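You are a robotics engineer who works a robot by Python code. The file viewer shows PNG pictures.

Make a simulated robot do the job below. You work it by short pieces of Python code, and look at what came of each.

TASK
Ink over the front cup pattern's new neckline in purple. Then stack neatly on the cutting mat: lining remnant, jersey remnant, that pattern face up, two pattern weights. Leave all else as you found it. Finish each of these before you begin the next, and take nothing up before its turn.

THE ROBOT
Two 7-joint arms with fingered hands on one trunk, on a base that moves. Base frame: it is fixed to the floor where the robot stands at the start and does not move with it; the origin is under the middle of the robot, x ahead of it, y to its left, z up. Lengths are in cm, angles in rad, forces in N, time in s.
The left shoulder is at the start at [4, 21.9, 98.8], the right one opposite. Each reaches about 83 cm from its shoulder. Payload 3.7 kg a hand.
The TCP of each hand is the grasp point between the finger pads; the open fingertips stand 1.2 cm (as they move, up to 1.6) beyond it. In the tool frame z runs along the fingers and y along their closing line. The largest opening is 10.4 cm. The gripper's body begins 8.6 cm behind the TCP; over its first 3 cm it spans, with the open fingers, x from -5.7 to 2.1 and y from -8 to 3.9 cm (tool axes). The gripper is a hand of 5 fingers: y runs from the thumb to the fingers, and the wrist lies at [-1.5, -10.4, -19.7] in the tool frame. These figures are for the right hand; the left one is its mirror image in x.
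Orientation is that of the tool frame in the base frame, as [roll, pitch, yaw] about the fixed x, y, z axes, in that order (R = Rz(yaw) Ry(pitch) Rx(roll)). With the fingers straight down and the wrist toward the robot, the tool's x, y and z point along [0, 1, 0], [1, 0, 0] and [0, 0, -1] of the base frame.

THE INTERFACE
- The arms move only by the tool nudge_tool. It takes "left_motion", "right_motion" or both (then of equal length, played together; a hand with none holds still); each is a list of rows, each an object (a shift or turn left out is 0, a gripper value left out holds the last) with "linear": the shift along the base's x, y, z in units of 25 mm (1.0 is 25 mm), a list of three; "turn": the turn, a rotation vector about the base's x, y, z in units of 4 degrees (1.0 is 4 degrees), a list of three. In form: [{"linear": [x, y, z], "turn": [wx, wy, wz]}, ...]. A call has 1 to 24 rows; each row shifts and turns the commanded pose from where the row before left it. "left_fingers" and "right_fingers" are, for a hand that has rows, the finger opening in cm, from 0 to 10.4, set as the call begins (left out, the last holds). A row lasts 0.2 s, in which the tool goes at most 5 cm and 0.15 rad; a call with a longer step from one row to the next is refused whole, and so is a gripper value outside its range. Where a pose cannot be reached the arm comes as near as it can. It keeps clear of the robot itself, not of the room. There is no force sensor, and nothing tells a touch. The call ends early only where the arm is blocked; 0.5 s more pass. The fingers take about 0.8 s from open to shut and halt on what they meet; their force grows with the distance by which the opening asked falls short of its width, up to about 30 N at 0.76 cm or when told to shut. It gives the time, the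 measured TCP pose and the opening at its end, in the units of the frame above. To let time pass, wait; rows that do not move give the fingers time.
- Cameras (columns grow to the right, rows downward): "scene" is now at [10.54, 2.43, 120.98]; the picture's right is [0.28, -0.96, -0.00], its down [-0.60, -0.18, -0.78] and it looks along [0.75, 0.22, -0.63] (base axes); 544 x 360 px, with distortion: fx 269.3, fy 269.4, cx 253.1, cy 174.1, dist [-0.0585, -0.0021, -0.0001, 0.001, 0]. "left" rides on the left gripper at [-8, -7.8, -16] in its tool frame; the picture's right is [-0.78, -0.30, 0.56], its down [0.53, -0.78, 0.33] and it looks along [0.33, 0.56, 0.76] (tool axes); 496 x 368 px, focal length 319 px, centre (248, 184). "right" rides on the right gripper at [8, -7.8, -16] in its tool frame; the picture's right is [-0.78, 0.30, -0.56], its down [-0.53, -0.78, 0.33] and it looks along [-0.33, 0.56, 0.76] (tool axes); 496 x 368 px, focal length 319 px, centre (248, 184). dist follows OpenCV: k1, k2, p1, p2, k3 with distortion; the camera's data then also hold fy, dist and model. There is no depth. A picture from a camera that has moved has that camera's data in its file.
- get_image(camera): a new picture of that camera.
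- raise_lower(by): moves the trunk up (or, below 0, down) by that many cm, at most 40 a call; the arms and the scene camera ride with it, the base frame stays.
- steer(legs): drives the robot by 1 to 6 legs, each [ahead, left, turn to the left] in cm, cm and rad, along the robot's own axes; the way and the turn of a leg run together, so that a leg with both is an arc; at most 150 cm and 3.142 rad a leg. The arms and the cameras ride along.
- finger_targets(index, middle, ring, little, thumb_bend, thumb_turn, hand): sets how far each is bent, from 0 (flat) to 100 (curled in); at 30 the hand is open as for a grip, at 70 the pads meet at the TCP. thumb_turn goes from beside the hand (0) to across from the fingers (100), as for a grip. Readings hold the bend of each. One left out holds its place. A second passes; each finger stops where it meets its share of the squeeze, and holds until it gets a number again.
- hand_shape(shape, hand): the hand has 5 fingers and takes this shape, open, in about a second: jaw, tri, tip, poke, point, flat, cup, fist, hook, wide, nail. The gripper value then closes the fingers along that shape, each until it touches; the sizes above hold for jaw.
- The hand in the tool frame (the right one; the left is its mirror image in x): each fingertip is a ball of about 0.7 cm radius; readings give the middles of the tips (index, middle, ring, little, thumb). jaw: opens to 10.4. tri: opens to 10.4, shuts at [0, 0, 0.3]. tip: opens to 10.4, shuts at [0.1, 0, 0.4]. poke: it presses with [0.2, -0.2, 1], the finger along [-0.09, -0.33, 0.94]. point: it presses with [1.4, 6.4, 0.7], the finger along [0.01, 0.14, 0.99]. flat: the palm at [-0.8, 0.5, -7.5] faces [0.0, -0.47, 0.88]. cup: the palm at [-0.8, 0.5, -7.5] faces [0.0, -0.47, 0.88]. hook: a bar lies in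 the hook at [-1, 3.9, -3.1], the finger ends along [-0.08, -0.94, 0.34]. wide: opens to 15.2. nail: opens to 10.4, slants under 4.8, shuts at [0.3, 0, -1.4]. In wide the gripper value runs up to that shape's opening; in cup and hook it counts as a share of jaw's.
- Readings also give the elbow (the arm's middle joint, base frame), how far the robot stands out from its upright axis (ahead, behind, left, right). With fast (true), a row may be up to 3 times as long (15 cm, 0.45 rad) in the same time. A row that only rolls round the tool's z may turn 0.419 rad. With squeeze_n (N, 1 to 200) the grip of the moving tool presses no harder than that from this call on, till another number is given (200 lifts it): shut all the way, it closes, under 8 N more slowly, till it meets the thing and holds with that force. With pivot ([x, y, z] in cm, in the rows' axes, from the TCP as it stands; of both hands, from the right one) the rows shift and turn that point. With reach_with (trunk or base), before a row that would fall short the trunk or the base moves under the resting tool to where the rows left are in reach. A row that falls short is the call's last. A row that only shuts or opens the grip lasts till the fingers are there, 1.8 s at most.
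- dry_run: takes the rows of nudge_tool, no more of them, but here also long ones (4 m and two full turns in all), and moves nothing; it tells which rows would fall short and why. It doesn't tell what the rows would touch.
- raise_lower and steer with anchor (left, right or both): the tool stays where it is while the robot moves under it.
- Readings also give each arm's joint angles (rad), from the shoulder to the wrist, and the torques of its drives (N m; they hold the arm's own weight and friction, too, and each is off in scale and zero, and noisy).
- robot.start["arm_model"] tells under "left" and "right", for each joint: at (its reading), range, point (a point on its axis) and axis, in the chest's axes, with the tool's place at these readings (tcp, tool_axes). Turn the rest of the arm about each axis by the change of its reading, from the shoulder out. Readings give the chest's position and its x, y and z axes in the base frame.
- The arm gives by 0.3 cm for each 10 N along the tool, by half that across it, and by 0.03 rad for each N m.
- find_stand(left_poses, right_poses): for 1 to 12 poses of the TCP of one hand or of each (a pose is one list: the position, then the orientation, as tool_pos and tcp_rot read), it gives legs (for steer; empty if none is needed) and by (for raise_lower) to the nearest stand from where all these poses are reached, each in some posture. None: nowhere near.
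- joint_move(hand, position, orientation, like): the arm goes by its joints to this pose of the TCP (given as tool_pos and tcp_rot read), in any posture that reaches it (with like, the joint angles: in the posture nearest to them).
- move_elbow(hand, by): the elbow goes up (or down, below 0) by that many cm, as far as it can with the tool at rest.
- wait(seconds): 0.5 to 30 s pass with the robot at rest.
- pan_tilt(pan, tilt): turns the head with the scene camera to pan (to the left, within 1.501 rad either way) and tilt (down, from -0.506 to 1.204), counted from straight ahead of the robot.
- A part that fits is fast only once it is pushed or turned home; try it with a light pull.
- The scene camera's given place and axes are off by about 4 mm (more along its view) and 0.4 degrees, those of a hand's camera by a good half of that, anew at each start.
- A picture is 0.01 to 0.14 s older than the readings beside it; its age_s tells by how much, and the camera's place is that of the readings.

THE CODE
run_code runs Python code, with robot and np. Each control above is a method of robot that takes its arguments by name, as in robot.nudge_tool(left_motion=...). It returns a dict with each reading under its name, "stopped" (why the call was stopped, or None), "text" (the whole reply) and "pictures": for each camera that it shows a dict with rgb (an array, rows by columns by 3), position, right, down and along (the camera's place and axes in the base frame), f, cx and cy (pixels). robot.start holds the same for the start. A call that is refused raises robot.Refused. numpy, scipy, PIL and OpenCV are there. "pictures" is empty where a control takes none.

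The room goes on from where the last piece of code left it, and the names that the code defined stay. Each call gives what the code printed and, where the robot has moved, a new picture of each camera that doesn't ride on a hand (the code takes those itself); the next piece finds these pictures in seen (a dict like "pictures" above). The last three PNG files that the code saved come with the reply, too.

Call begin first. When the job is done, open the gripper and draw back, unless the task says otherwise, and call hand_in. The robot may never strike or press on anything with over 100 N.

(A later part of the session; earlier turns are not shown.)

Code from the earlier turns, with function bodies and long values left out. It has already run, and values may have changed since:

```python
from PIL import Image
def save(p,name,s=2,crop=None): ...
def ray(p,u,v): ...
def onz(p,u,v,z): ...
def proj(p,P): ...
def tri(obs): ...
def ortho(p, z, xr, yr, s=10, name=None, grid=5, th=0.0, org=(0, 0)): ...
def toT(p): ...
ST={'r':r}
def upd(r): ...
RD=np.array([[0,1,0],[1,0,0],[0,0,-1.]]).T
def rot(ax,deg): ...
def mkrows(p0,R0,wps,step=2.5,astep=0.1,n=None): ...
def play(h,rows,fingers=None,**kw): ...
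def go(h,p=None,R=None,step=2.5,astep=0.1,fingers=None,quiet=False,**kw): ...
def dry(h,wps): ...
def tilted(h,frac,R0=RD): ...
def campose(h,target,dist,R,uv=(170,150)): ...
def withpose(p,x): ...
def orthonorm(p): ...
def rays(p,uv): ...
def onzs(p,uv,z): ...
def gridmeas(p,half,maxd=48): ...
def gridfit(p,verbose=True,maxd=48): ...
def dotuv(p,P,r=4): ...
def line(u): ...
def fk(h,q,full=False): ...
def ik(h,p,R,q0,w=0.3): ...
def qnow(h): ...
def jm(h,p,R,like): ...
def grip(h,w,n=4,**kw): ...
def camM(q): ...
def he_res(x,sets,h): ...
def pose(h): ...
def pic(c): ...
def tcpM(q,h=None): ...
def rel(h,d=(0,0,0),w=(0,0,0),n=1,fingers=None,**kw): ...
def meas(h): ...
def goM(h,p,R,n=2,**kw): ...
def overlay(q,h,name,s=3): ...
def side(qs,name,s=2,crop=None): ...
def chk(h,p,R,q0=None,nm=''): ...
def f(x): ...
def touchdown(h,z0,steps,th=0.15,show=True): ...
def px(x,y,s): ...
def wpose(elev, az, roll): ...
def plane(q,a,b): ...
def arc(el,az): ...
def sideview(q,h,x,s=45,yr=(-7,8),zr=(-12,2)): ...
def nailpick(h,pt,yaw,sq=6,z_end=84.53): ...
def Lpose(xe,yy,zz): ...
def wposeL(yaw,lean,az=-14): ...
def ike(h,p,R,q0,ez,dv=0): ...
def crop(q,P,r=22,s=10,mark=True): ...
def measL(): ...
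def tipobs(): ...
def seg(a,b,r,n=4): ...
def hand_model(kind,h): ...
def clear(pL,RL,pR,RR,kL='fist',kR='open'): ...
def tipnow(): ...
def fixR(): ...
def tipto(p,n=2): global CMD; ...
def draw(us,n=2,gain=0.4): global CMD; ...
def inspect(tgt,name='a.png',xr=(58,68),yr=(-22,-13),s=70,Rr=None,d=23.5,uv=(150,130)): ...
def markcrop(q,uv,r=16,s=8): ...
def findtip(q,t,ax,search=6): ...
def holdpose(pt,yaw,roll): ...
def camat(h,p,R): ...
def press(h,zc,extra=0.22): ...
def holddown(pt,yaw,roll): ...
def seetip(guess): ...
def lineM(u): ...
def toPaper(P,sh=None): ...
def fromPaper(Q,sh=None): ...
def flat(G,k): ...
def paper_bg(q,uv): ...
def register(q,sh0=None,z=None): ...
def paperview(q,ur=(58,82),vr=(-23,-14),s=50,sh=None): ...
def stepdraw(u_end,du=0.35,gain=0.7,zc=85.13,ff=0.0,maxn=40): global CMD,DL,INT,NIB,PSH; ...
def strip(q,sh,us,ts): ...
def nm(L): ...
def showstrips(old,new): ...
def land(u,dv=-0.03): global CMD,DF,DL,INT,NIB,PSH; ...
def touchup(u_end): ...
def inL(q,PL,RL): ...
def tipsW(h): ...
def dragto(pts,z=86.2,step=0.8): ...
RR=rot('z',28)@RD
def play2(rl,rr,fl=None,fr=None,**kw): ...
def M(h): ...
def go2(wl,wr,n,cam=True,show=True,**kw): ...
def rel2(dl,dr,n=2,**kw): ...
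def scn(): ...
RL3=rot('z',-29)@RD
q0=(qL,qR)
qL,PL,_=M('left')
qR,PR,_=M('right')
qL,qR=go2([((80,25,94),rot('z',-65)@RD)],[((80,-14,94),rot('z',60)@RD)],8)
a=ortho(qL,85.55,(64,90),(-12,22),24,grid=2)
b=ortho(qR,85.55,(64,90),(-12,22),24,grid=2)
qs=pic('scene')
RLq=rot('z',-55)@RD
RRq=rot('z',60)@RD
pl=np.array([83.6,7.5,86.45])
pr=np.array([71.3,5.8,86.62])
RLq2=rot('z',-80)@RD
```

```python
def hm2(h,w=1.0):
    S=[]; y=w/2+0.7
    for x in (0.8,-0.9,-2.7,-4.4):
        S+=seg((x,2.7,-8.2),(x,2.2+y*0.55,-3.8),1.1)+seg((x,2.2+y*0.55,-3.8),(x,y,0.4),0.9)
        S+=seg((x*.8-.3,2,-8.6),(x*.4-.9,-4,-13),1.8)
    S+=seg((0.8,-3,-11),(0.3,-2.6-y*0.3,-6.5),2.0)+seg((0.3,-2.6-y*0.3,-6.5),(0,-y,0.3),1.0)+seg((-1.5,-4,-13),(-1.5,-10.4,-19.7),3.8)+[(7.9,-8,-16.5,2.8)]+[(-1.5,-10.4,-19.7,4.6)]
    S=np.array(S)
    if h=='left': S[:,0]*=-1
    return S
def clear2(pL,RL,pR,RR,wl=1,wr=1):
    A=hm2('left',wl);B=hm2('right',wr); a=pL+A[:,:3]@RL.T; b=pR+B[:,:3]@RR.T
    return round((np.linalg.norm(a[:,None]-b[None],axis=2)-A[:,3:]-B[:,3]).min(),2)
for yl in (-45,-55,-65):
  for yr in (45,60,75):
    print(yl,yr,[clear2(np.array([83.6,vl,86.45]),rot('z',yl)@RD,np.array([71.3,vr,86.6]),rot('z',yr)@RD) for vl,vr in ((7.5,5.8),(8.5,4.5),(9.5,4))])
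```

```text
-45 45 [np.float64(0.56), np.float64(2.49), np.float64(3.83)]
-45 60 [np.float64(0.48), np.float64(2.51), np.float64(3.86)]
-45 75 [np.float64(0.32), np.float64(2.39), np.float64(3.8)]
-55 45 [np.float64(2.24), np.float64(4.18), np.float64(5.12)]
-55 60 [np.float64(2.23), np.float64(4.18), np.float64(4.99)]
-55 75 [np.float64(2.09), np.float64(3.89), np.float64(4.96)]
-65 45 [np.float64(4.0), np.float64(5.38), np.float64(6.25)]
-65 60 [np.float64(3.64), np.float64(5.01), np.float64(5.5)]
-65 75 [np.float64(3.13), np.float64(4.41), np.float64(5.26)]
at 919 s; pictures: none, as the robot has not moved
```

```python
RLq=rot('z',-57)@RD; RRq=rot('z',55)@RD
pl=np.array([83.65,8.3,86.42]); pr=np.array([71.4,4.9,86.62])
go2([(pl+[0,1,4],RLq)],[(pr+[0,-2,4],RRq)],8,fl=0.6,fr=0.6)
go2([(pl+[0,0,0.7],RLq)],[(pr+[0,0,0.7],RRq)],4)
qL,qR=go2([(pl+[0,0,-0.1],RLq)],[(pr,RRq)],3)
side([qL,qR],'a.png',2)
```

```text
L [83.485  9.268 90.465] e [-0.165 -0.032  0.045] R [71.17  2.86 90.61] e [-0.23 -0.04 -0.01]
L [83.741  8.306 87.155] e [0.091 0.006 0.035] R [71.419  4.836 87.478] e [ 0.019 -0.064  0.158]
L [83.638  8.283 86.484] e [-0.012 -0.017  0.164] R [71.332  4.976 86.634] e [-0.068  0.076  0.014]
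at 924 s; pictures: scene, a.png
```

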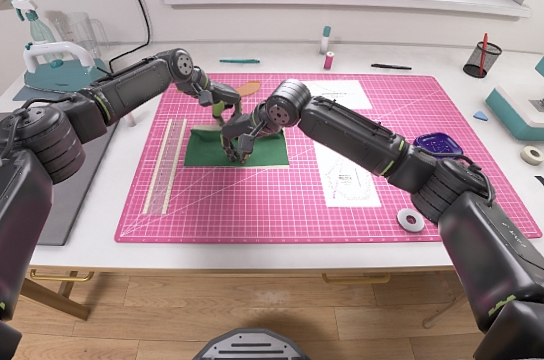

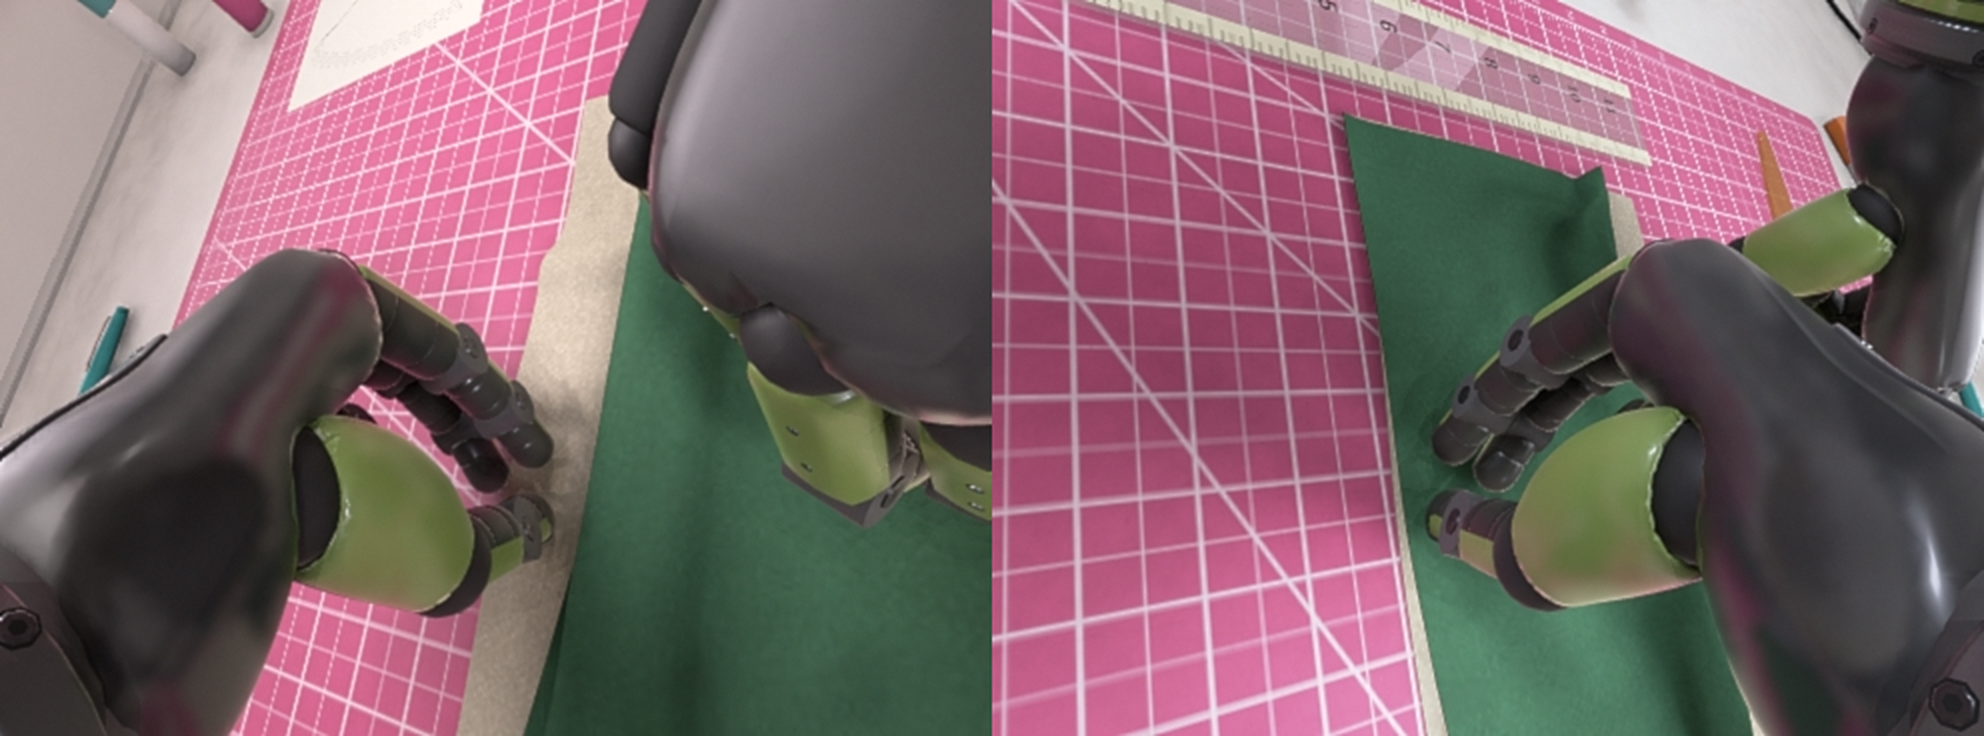

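```python
rel('left',(0,0,-0.15),n=2)
rel('right',(-2,0,-0.03),n=8)
qL,PL,_=M('left'); qR,PR,_=M('right'); print(PL,PR)
side([qL,qR],'a.png',2)
qs=pic('scene'); save(qs,'b.png',5,(150,90,350,240))
```

```text
[83.704  8.28  86.523] [69.449  4.998 86.667]
at 926 s; pictures: scene, a.png, b.png
```

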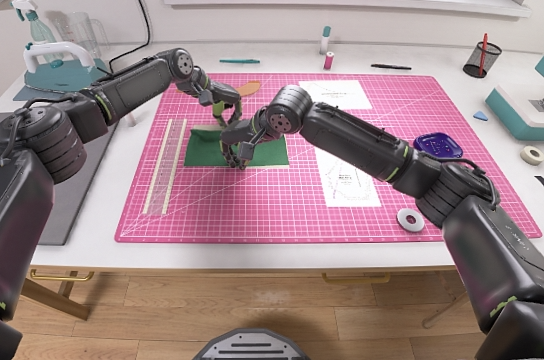

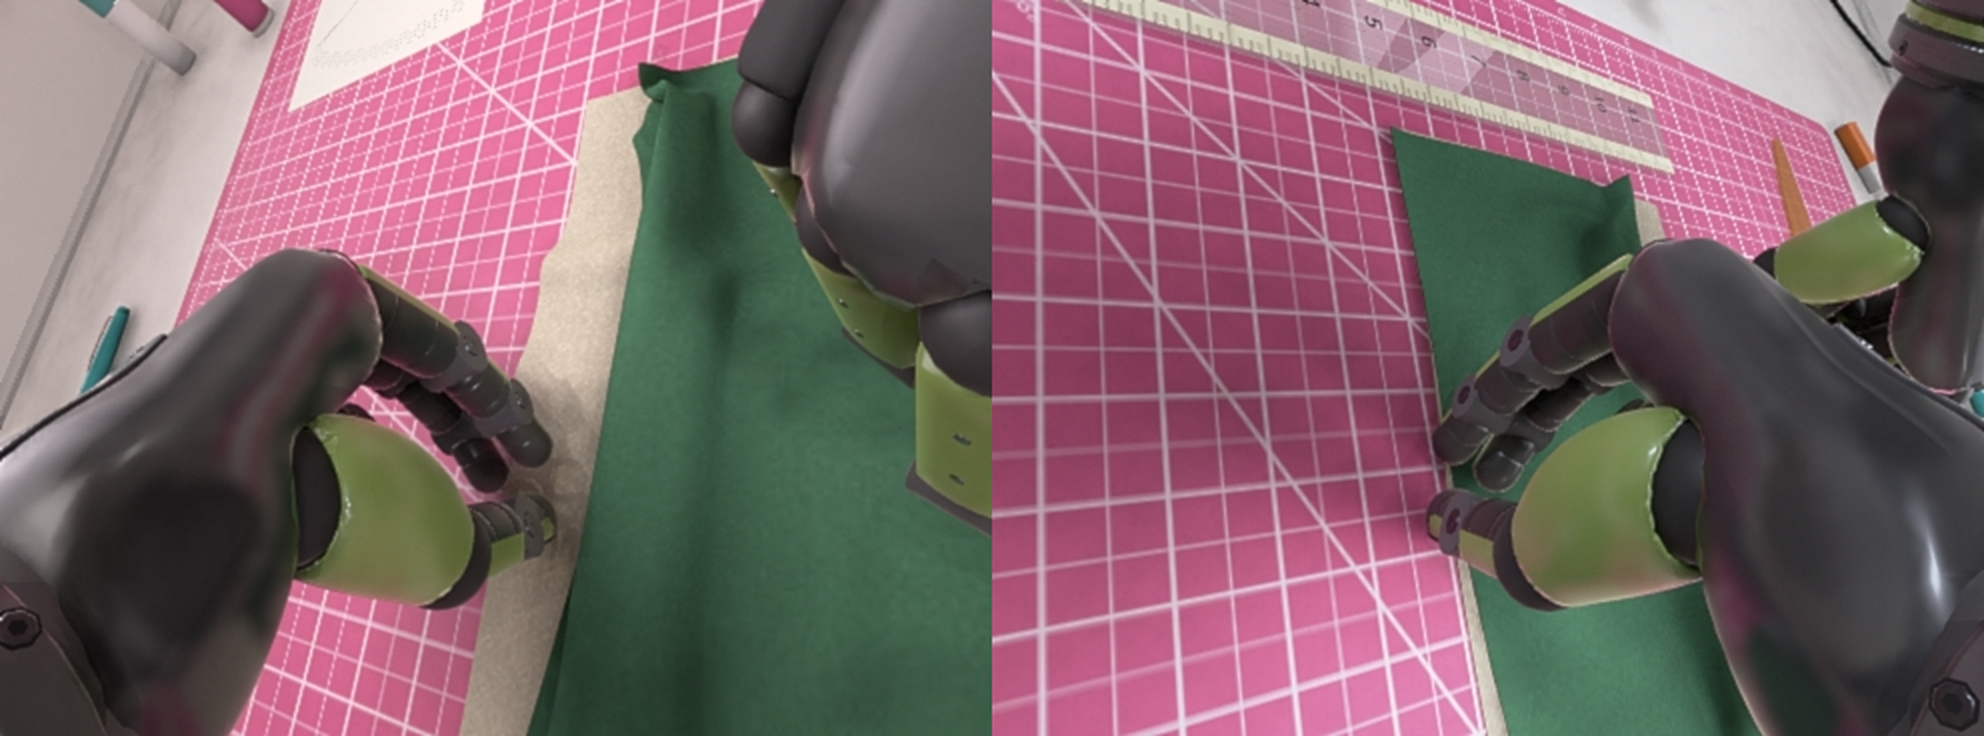

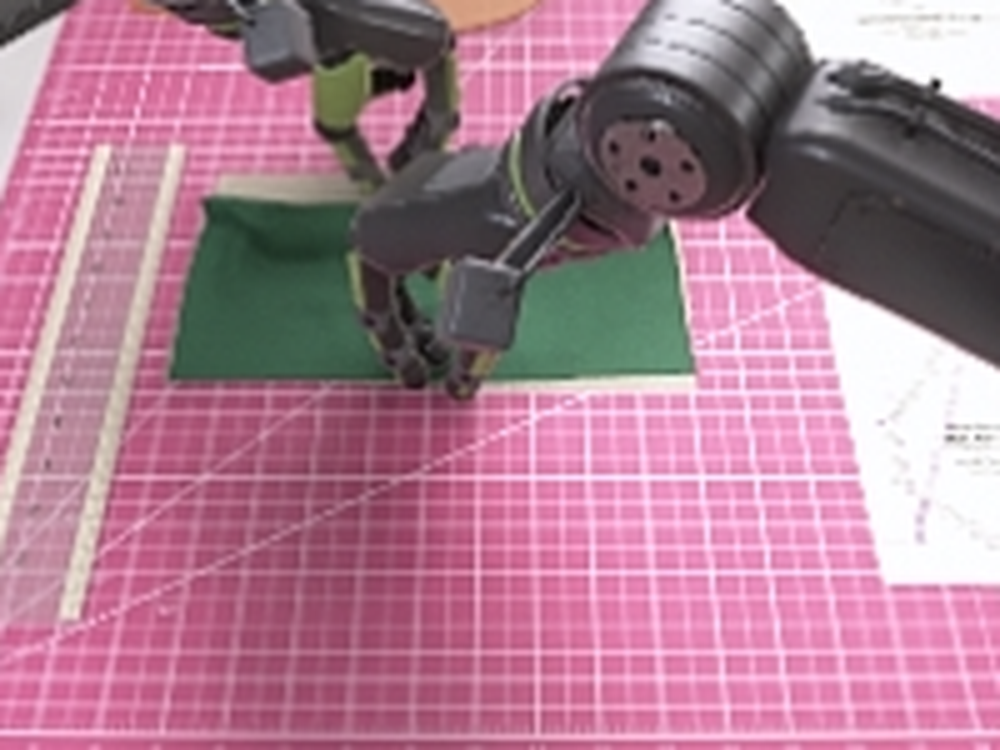

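```python
rel('right',(0,0,0.5),n=2)
goM('right',pr+[0.1,0,0.5],RRq,step=1.0)
goM('right',[71.5,4.9,86.42],RRq,step=0.3)
rel('right',(-2,0,-0.03),n=8)
qL,PL,_=M('left'); qR,PR,_=M('right'); print(PL,PR)
side([qL,qR],'a.png',2)
qs=pic('scene'); save(qs,'b.png',5,(150,90,350,240))
```

```text
M [71.322  4.91  87.036] err [-0.178  0.01  -0.084] rot [ 0.058 -0.102 -0.204]
M [71.515  4.95  86.564] err [0.015 0.05  0.144] rot [-0.04   0.227  0.138]
[83.706  8.226 86.466] [69.662  4.905 86.556]
at 932 s; pictures: scene, a.png, b.png
```

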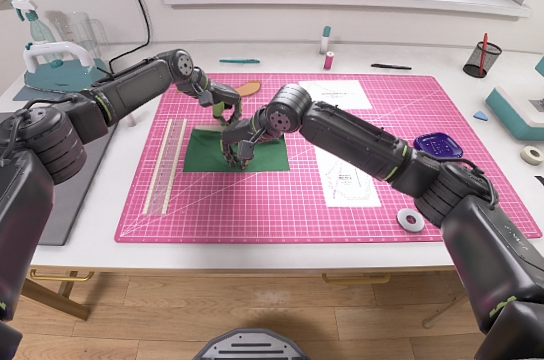

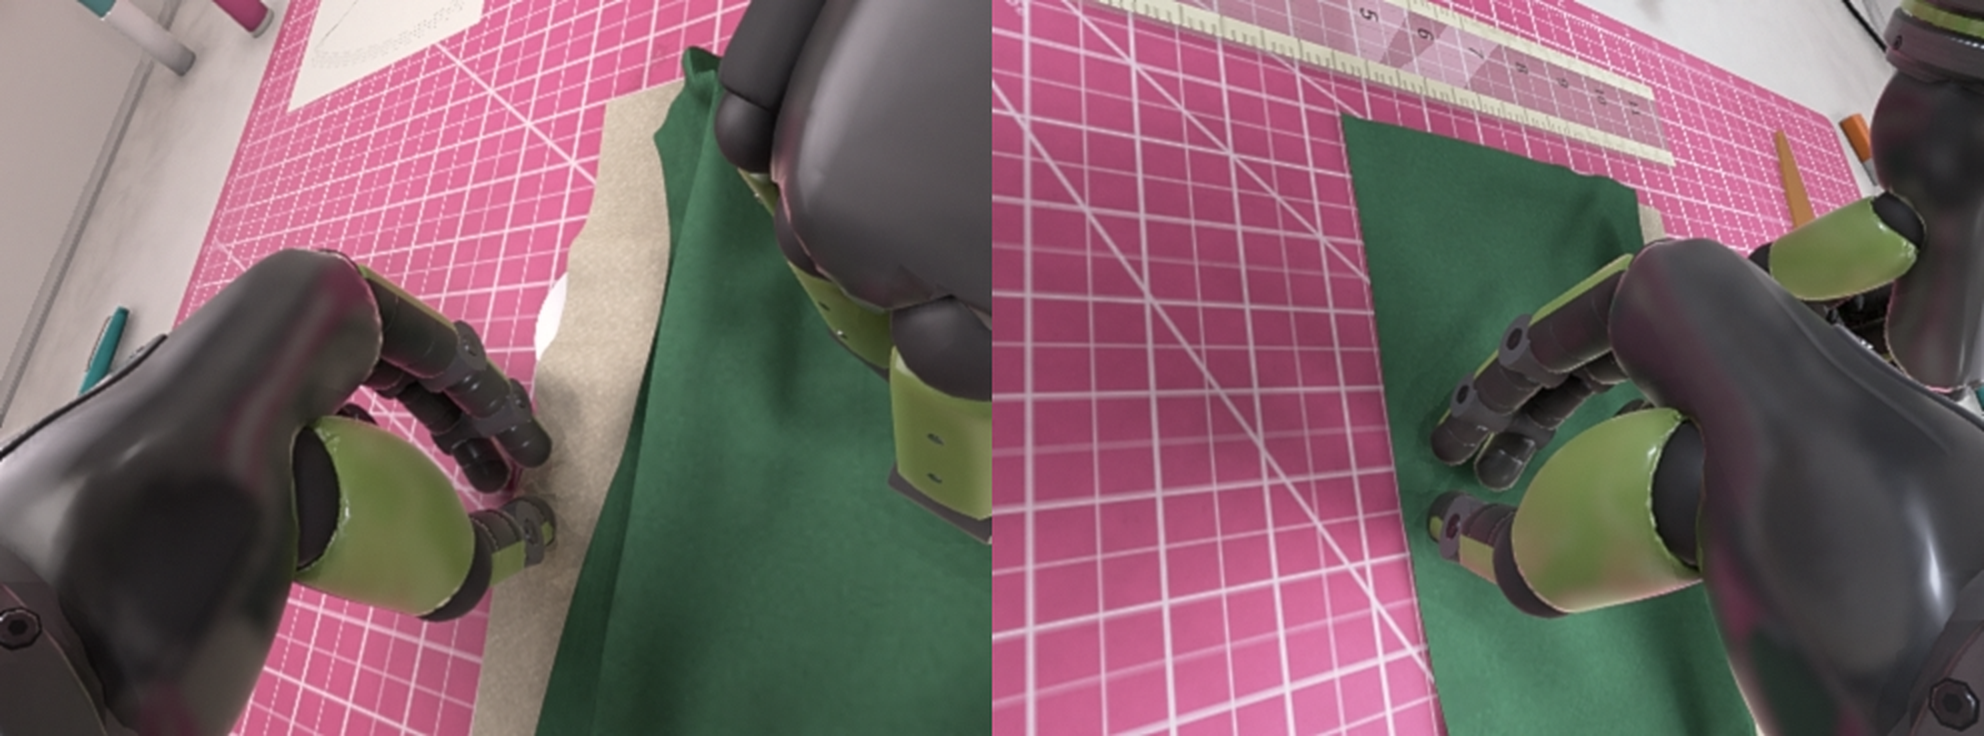

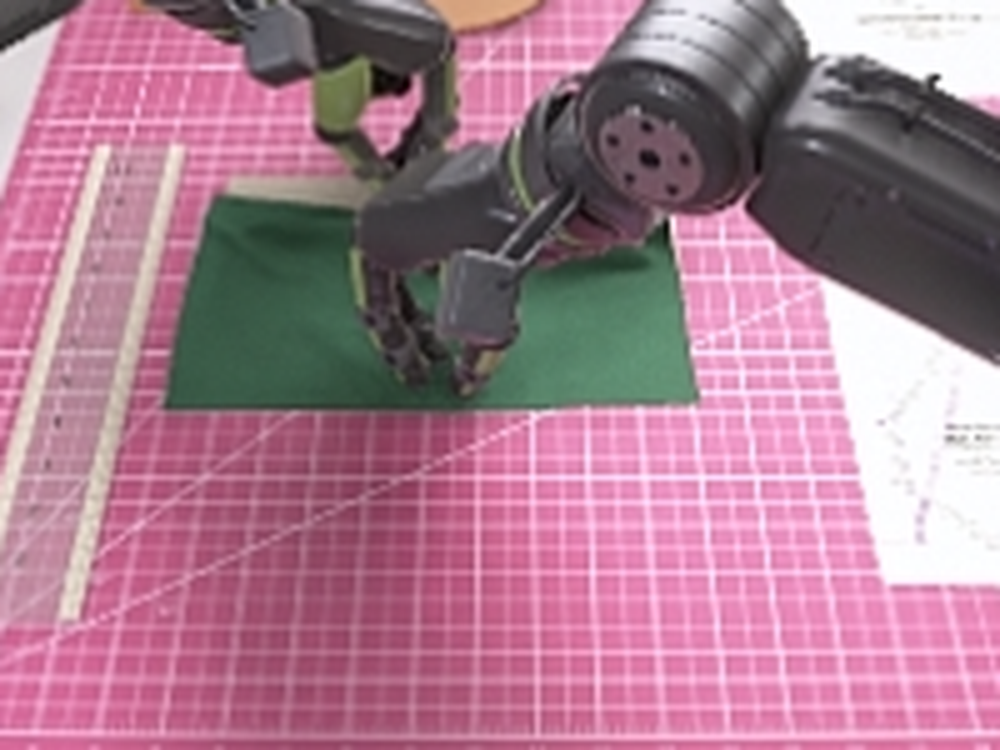

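```python
rel('left',(0,0,1.0),n=3); rel('left',(-2,5,4),n=4)
rel('right',(-3.5,0,0),n=10)
qR,PR,_=M('right'); print(PR)
q1=M('left')[0]
rel('right',(-3.5,0,0),n=10)
qL,PL,_=M('left'); qR,PR,_=M('right'); print(PL,PR)
side([q1,qL],'a.png',2)
qs=pic('scene'); save(qs,'b.png',5,(150,90,350,240))
```

```text
[66.039  4.945 86.471]
[81.725 13.358 91.033] [62.516  4.984 86.474]
at 939 s; pictures: scene, a.png, b.png
```

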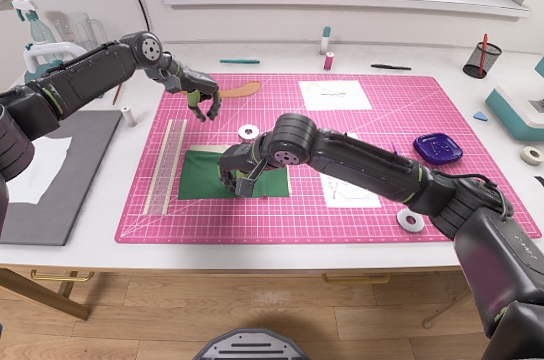

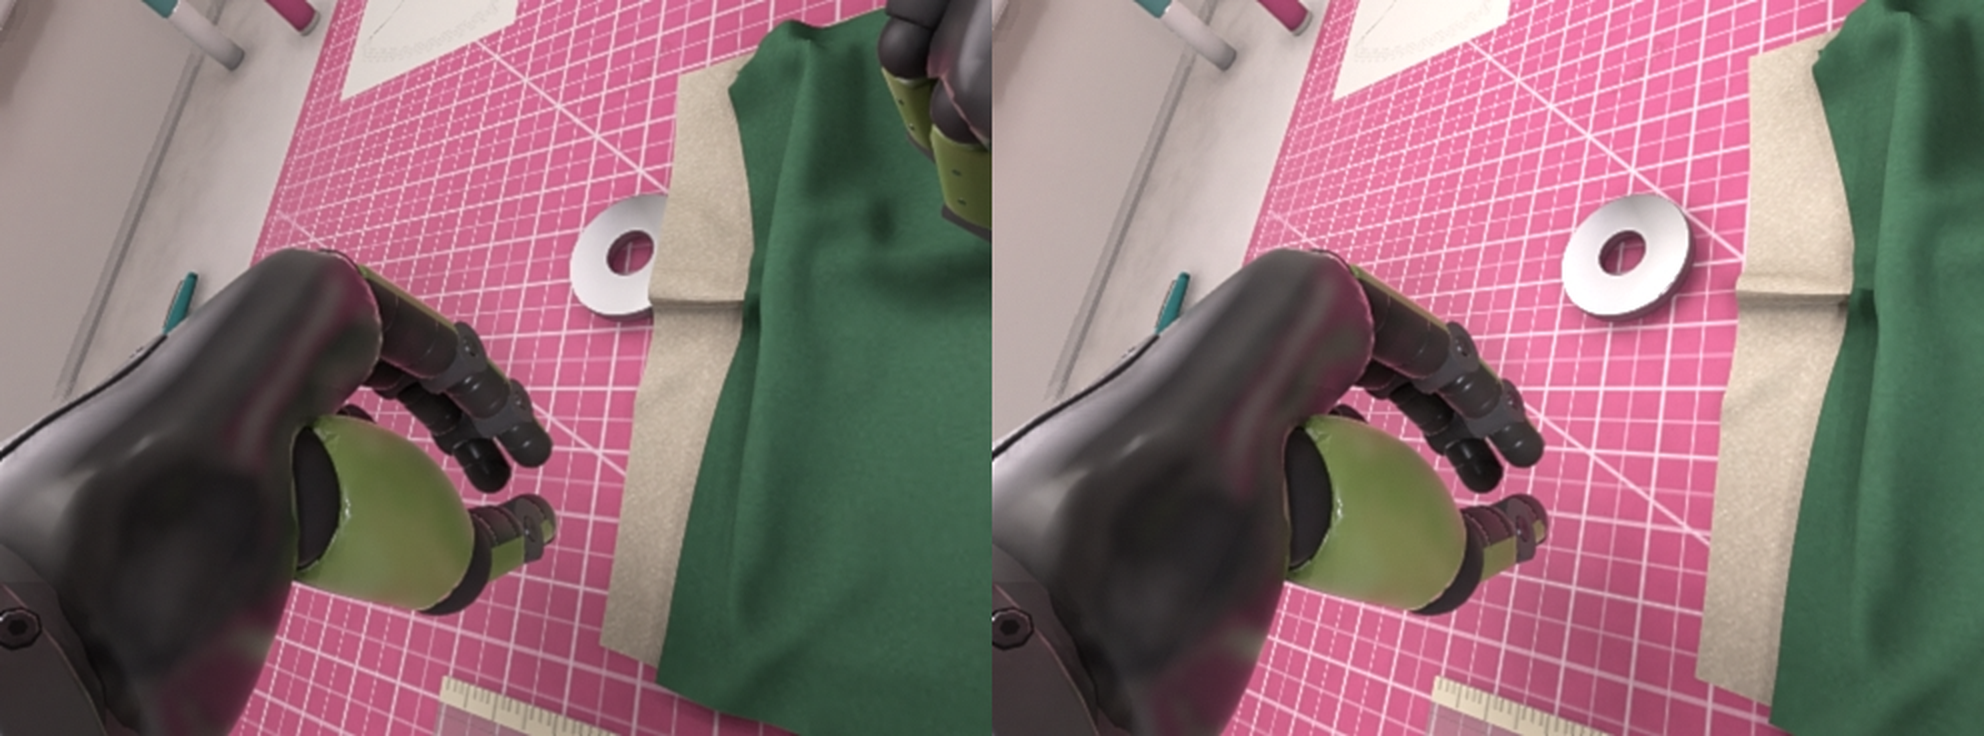

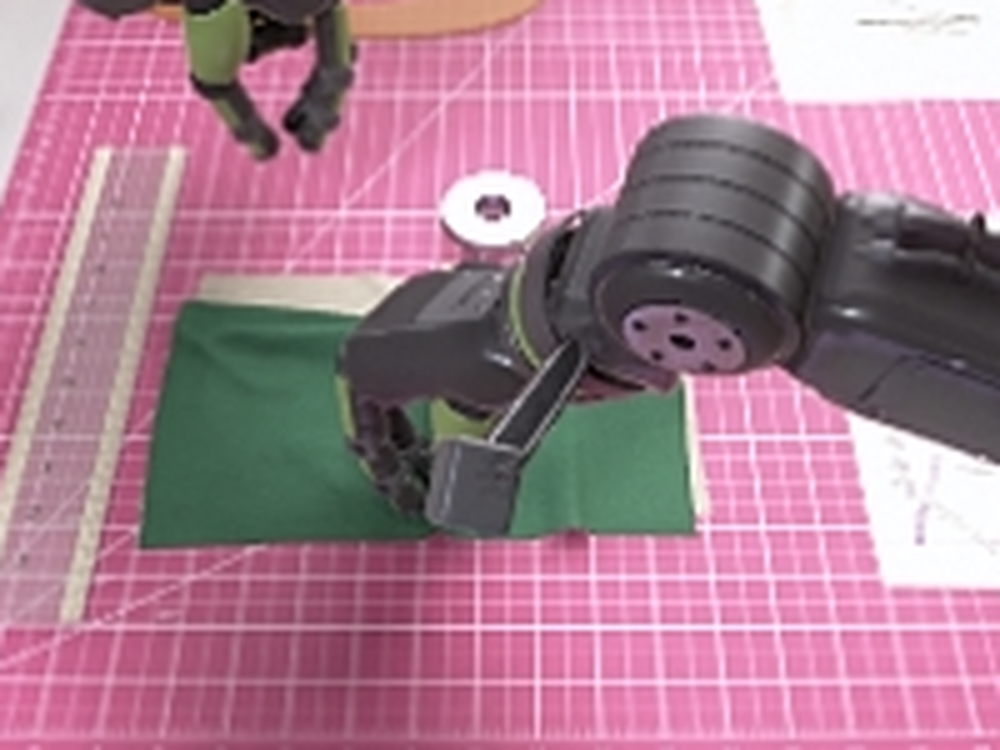

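```python
rel('right',(0,0,1.0),n=3)
def survey(uc=68,vl=22,vr=-11,z=97,ur=(52,88),vrng=(-14,24)):
    qL,qR=go2([((uc+3,vl,z),rot('z',-55)@RD)],[((uc+3,vr,z),rot('z',55)@RD)],8)
    side([qL,qR],'a.png',2)
    a=ortho(qL,85.4,ur,vrng,22,grid=2); b=ortho(qR,85.4,ur,vrng,22,grid=2)
    Image.fromarray(np.hstack([a,b])).save('c.png')
    qs=pic('scene'); save(qs,'b.png',5,(150,110,350,260))
    return qL,qR
rel('right',(0,-3,3),n=3)
qL,qR=survey()
```

```text
L [70.988 21.98  97.058] e [-0.012 -0.02   0.058] R [ 71.186 -11.01   96.94 ] e [ 0.186 -0.01  -0.06 ]
at 943 s; pictures: scene, a.png, c.png, b.png
```

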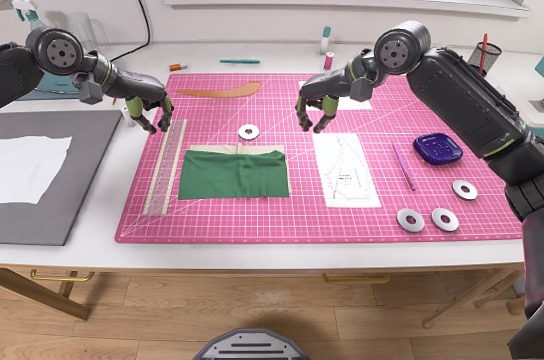

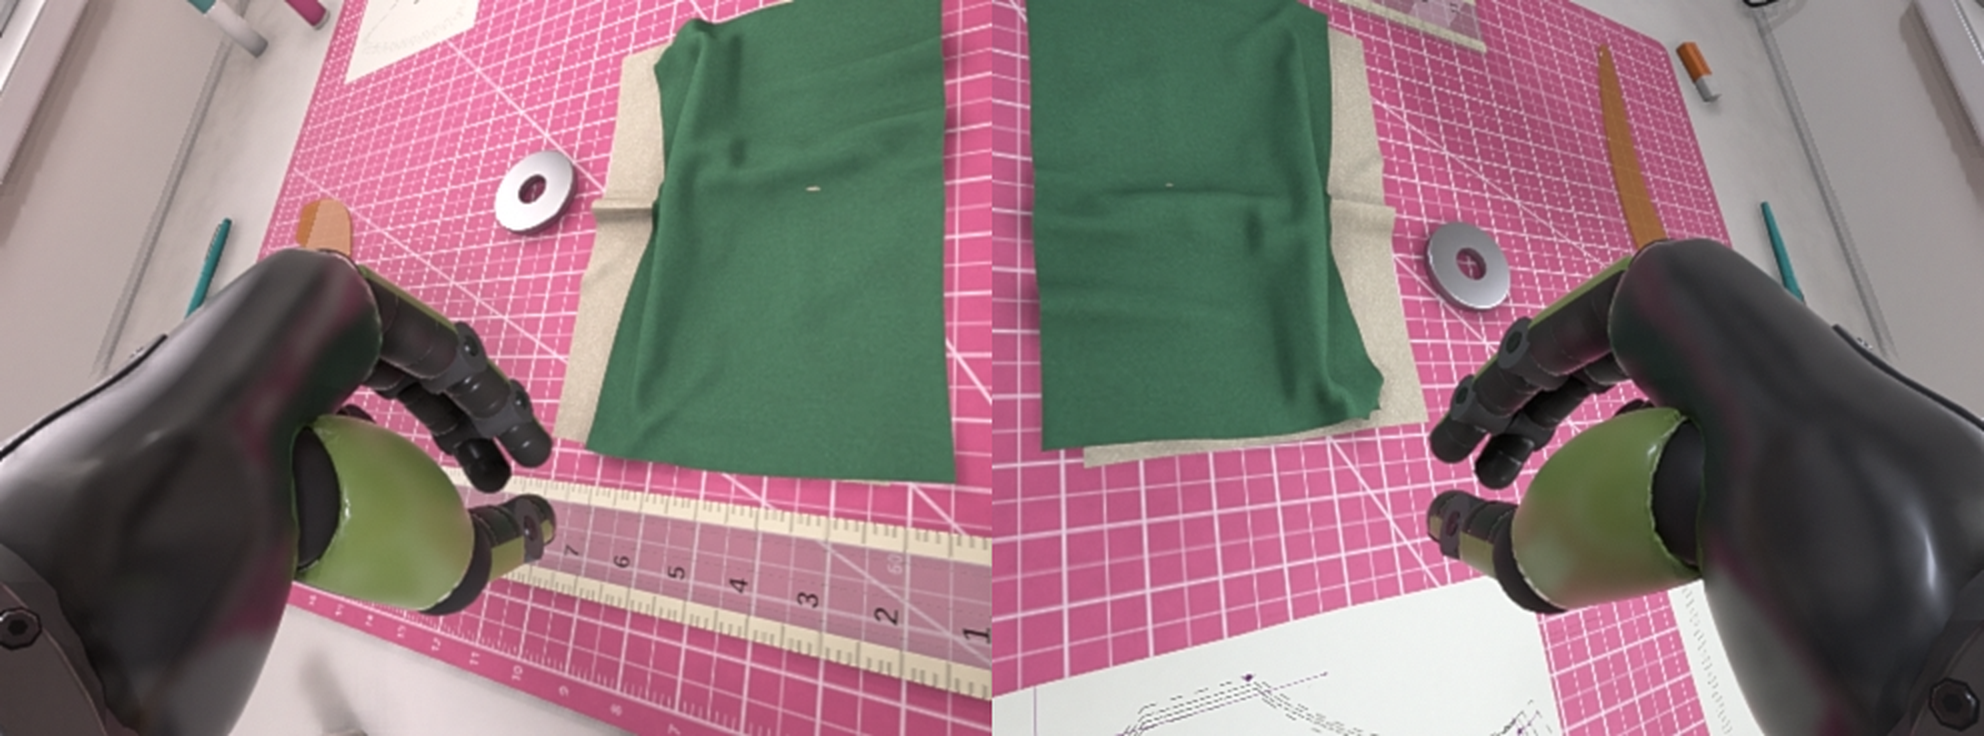

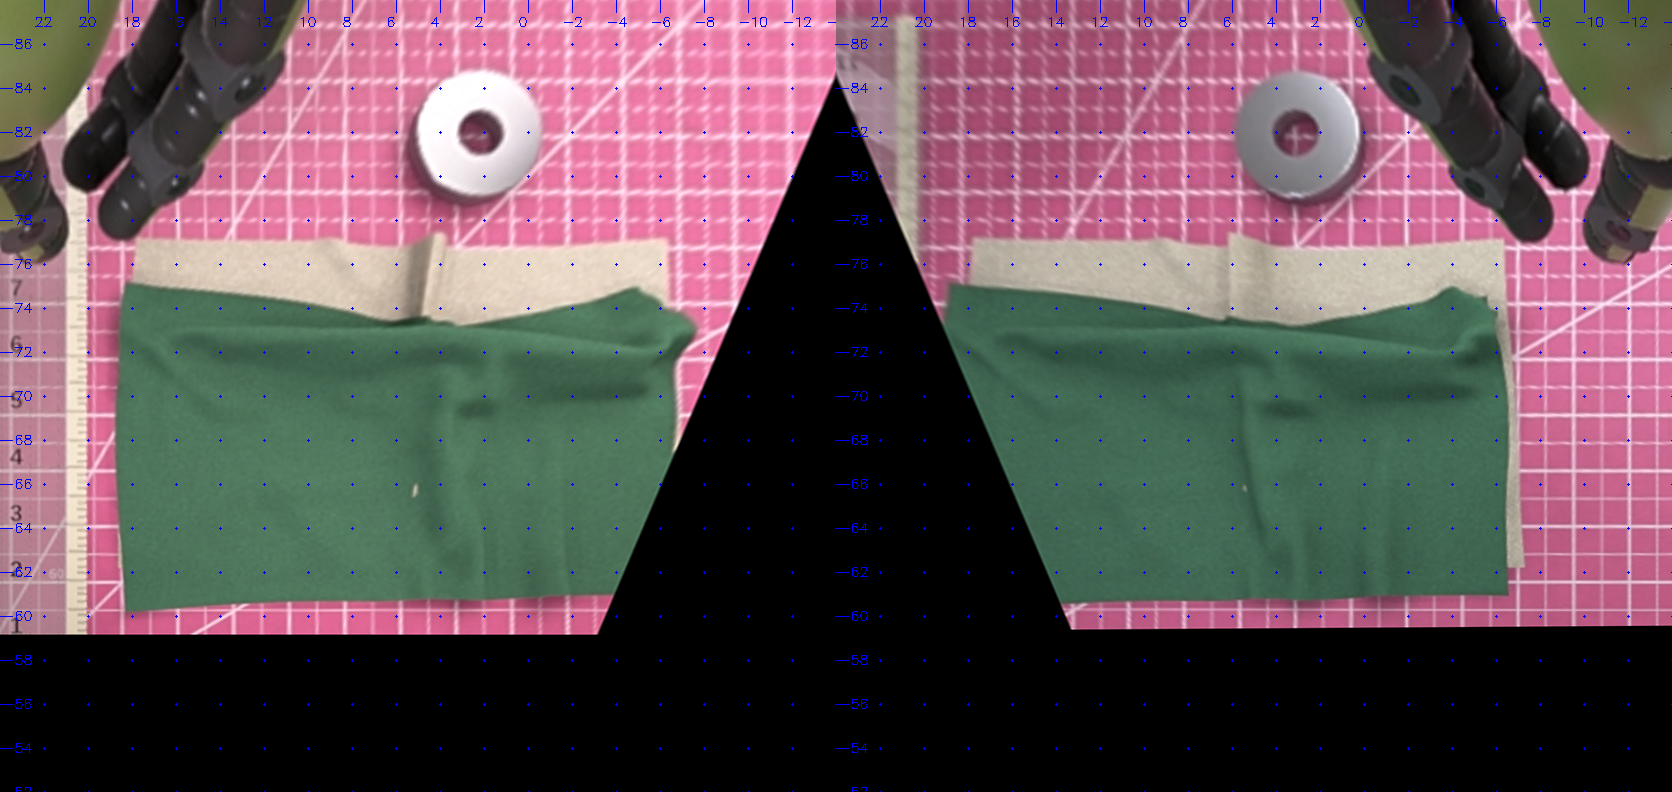

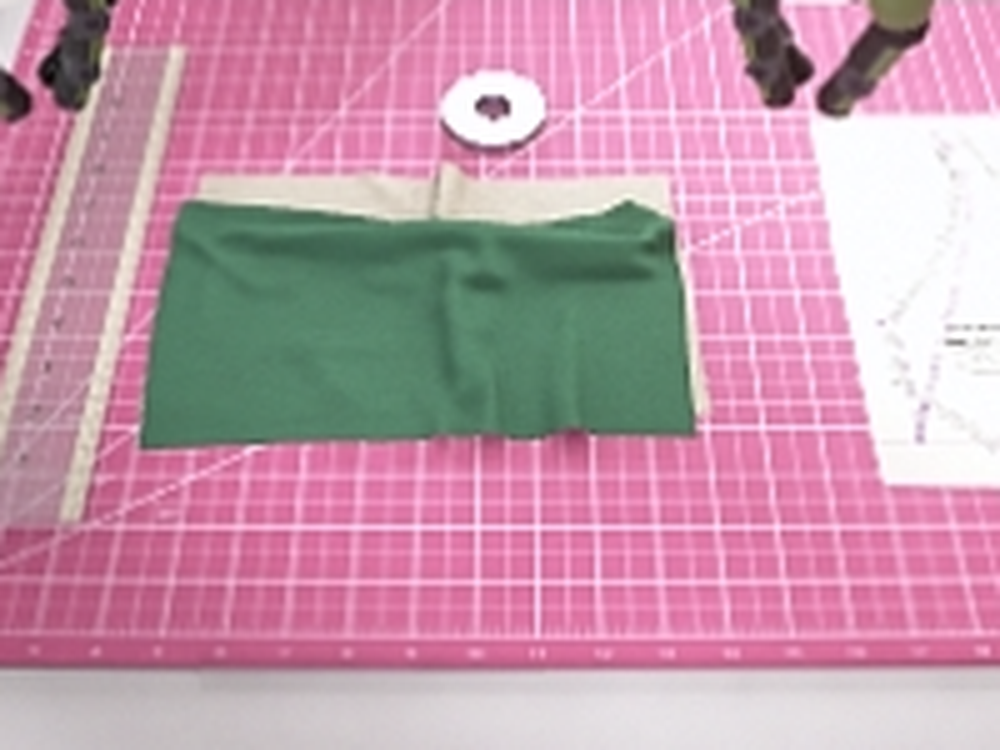

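```python
RRq=rot('z',30)@RD
pl=np.array([75.2,8.8,86.3]); pr=np.array([60.35,7.2,86.35])
print(clear2(pl,RLq,pr,RRq)); chk('right',pr,RRq); chk('right',pr+[-15,0,0],rot('z',60)@RD)
go2([(pl+[0,2,5],RLq)],[(pr+[0,-3,5],RRq)],8)
go2([(pl+[0,0,0.8],RLq)],[(pr+[0,0,0.8],RRq)],4)
qL,qR=go2([(pl+[0,0,-0.1],RLq)],[(pr,RRq)],3)
rel('right',(-3,0,0),n=8)
qL,PL,_=M('left'); qR,PR,_=M('right'); print(PL,PR)
side([qL,qR],'a.png',2)
qs=pic('scene'); save(qs,'b.png',5,(150,110,350,260))
```

```text
3.82
 right [ 0.89  0.28 -1.17  1.96  0.5  -1.52  0.84] 0.01 elbow [ 46.7 -26.8  96.6]
 right [ 0.77  0.37 -1.26  2.35  0.59 -1.5   0.6 ] 0.01 elbow [ 43.7 -29.6  94.2]
L [75.124 10.754 91.273] e [-0.076 -0.046 -0.027] R [60.309  4.134 91.44 ] e [-0.041 -0.066  0.09 ]
L [75.159  8.846 87.101] e [-0.041  0.046  0.001] R [60.275  7.212 87.128] e [-0.075  0.012 -0.022]
L [75.251  8.749 86.494] e [ 0.051 -0.051  0.294] R [60.328  7.154 86.51 ] e [-0.022 -0.046  0.16 ]
[75.261  8.761 86.481] [57.355  7.156 86.499]
at 950 s; pictures: scene, a.png, b.png
```

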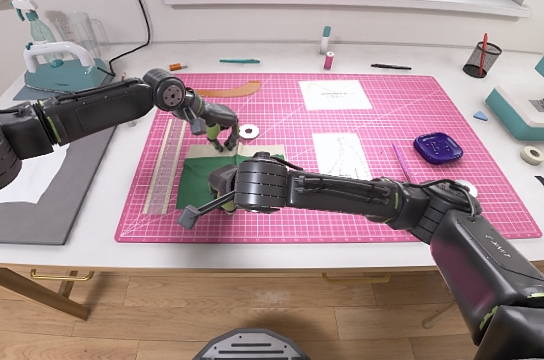

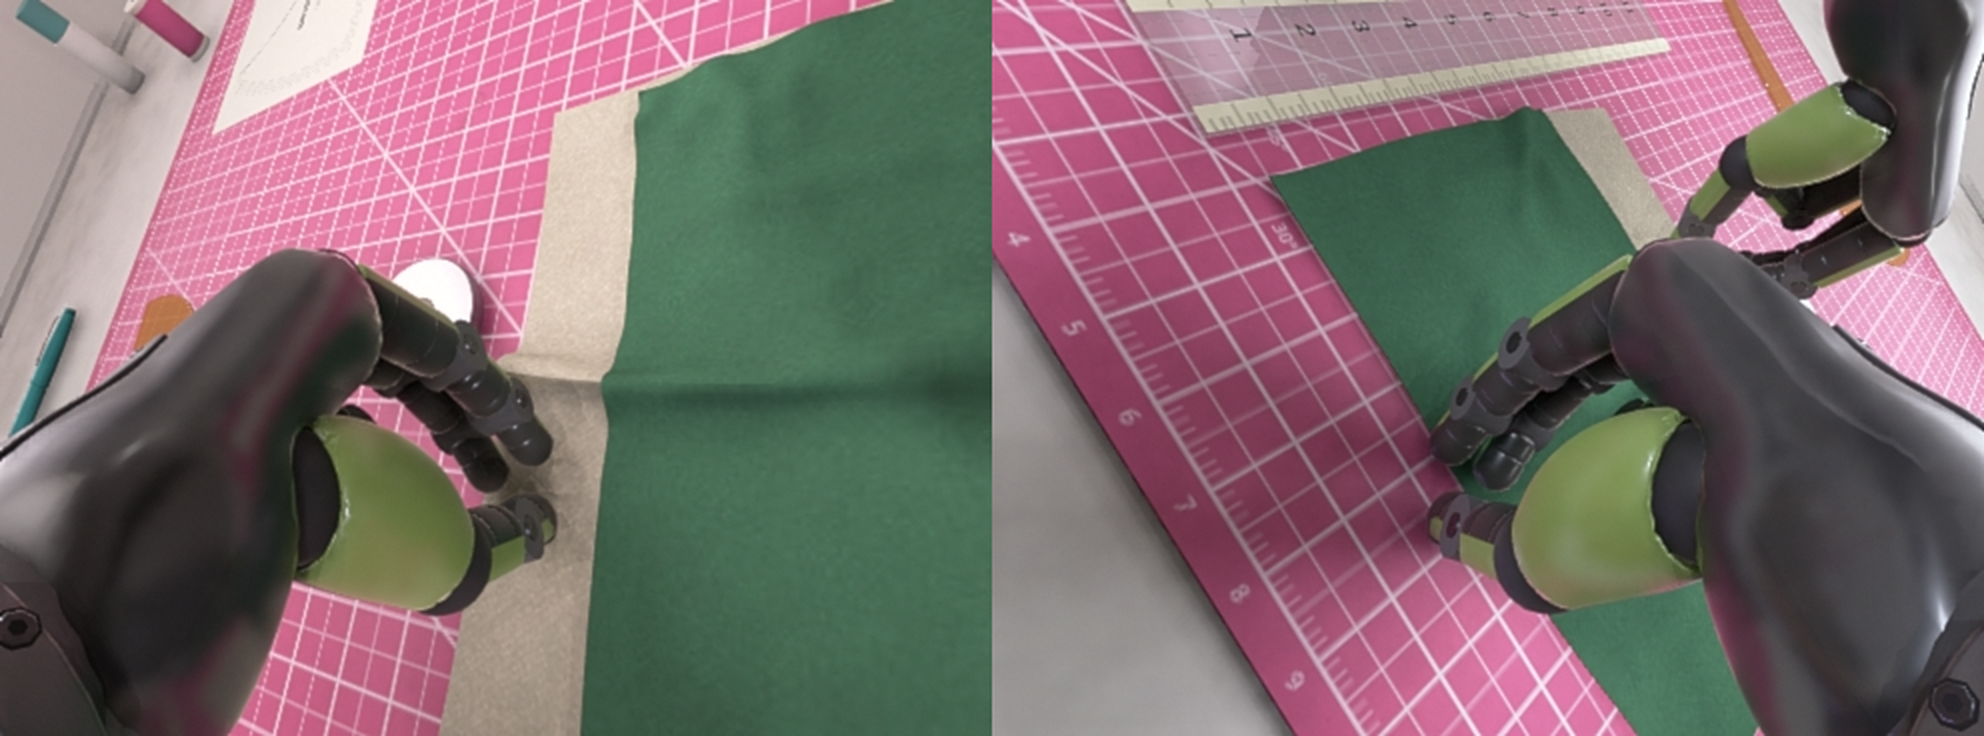

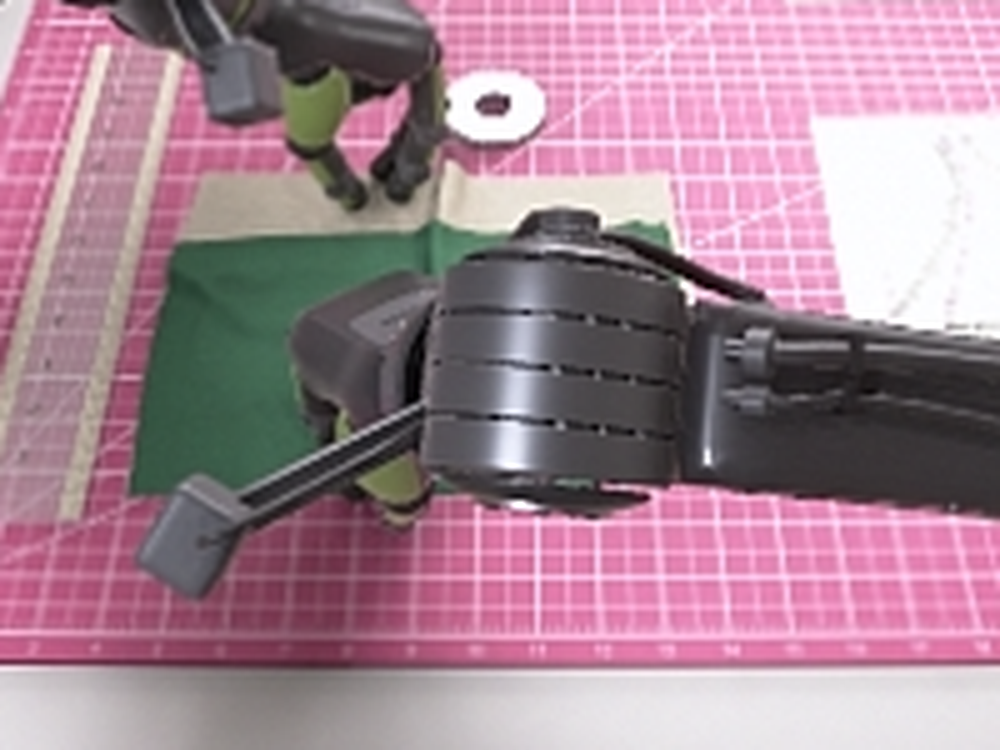

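```python
rel('right',(-3,0,0),n=6)
rel('right',(-3,0,0),n=6)
qR,PR,_=M('right'); print(PR,ST['r']['right_joint angles'])
rel('right',(0,0,1.5),n=3)
RRq=rot('z',55)@RD
go('right',(57,5.6,88),RRq)
qL,PL,_=M('left'); qR,PR,_=M('right'); print(PL,PR)
side([qL,qR],'a.png',2)
qs=pic('scene'); save(qs,'b.png',5,(150,120,350,270))
```

```text
[51.334  7.236 86.447] [0.967, 0.297, -1.4, 2.232, 0.461, -1.663, 1.157]
right at [57.021  5.515 87.81 ] err [ 0.021 -0.085 -0.19 ] ang 0.4 w 0.67
[75.279  8.734 86.484] [56.978  5.488 87.805]
at 957 s; pictures: scene, a.png, b.png
```

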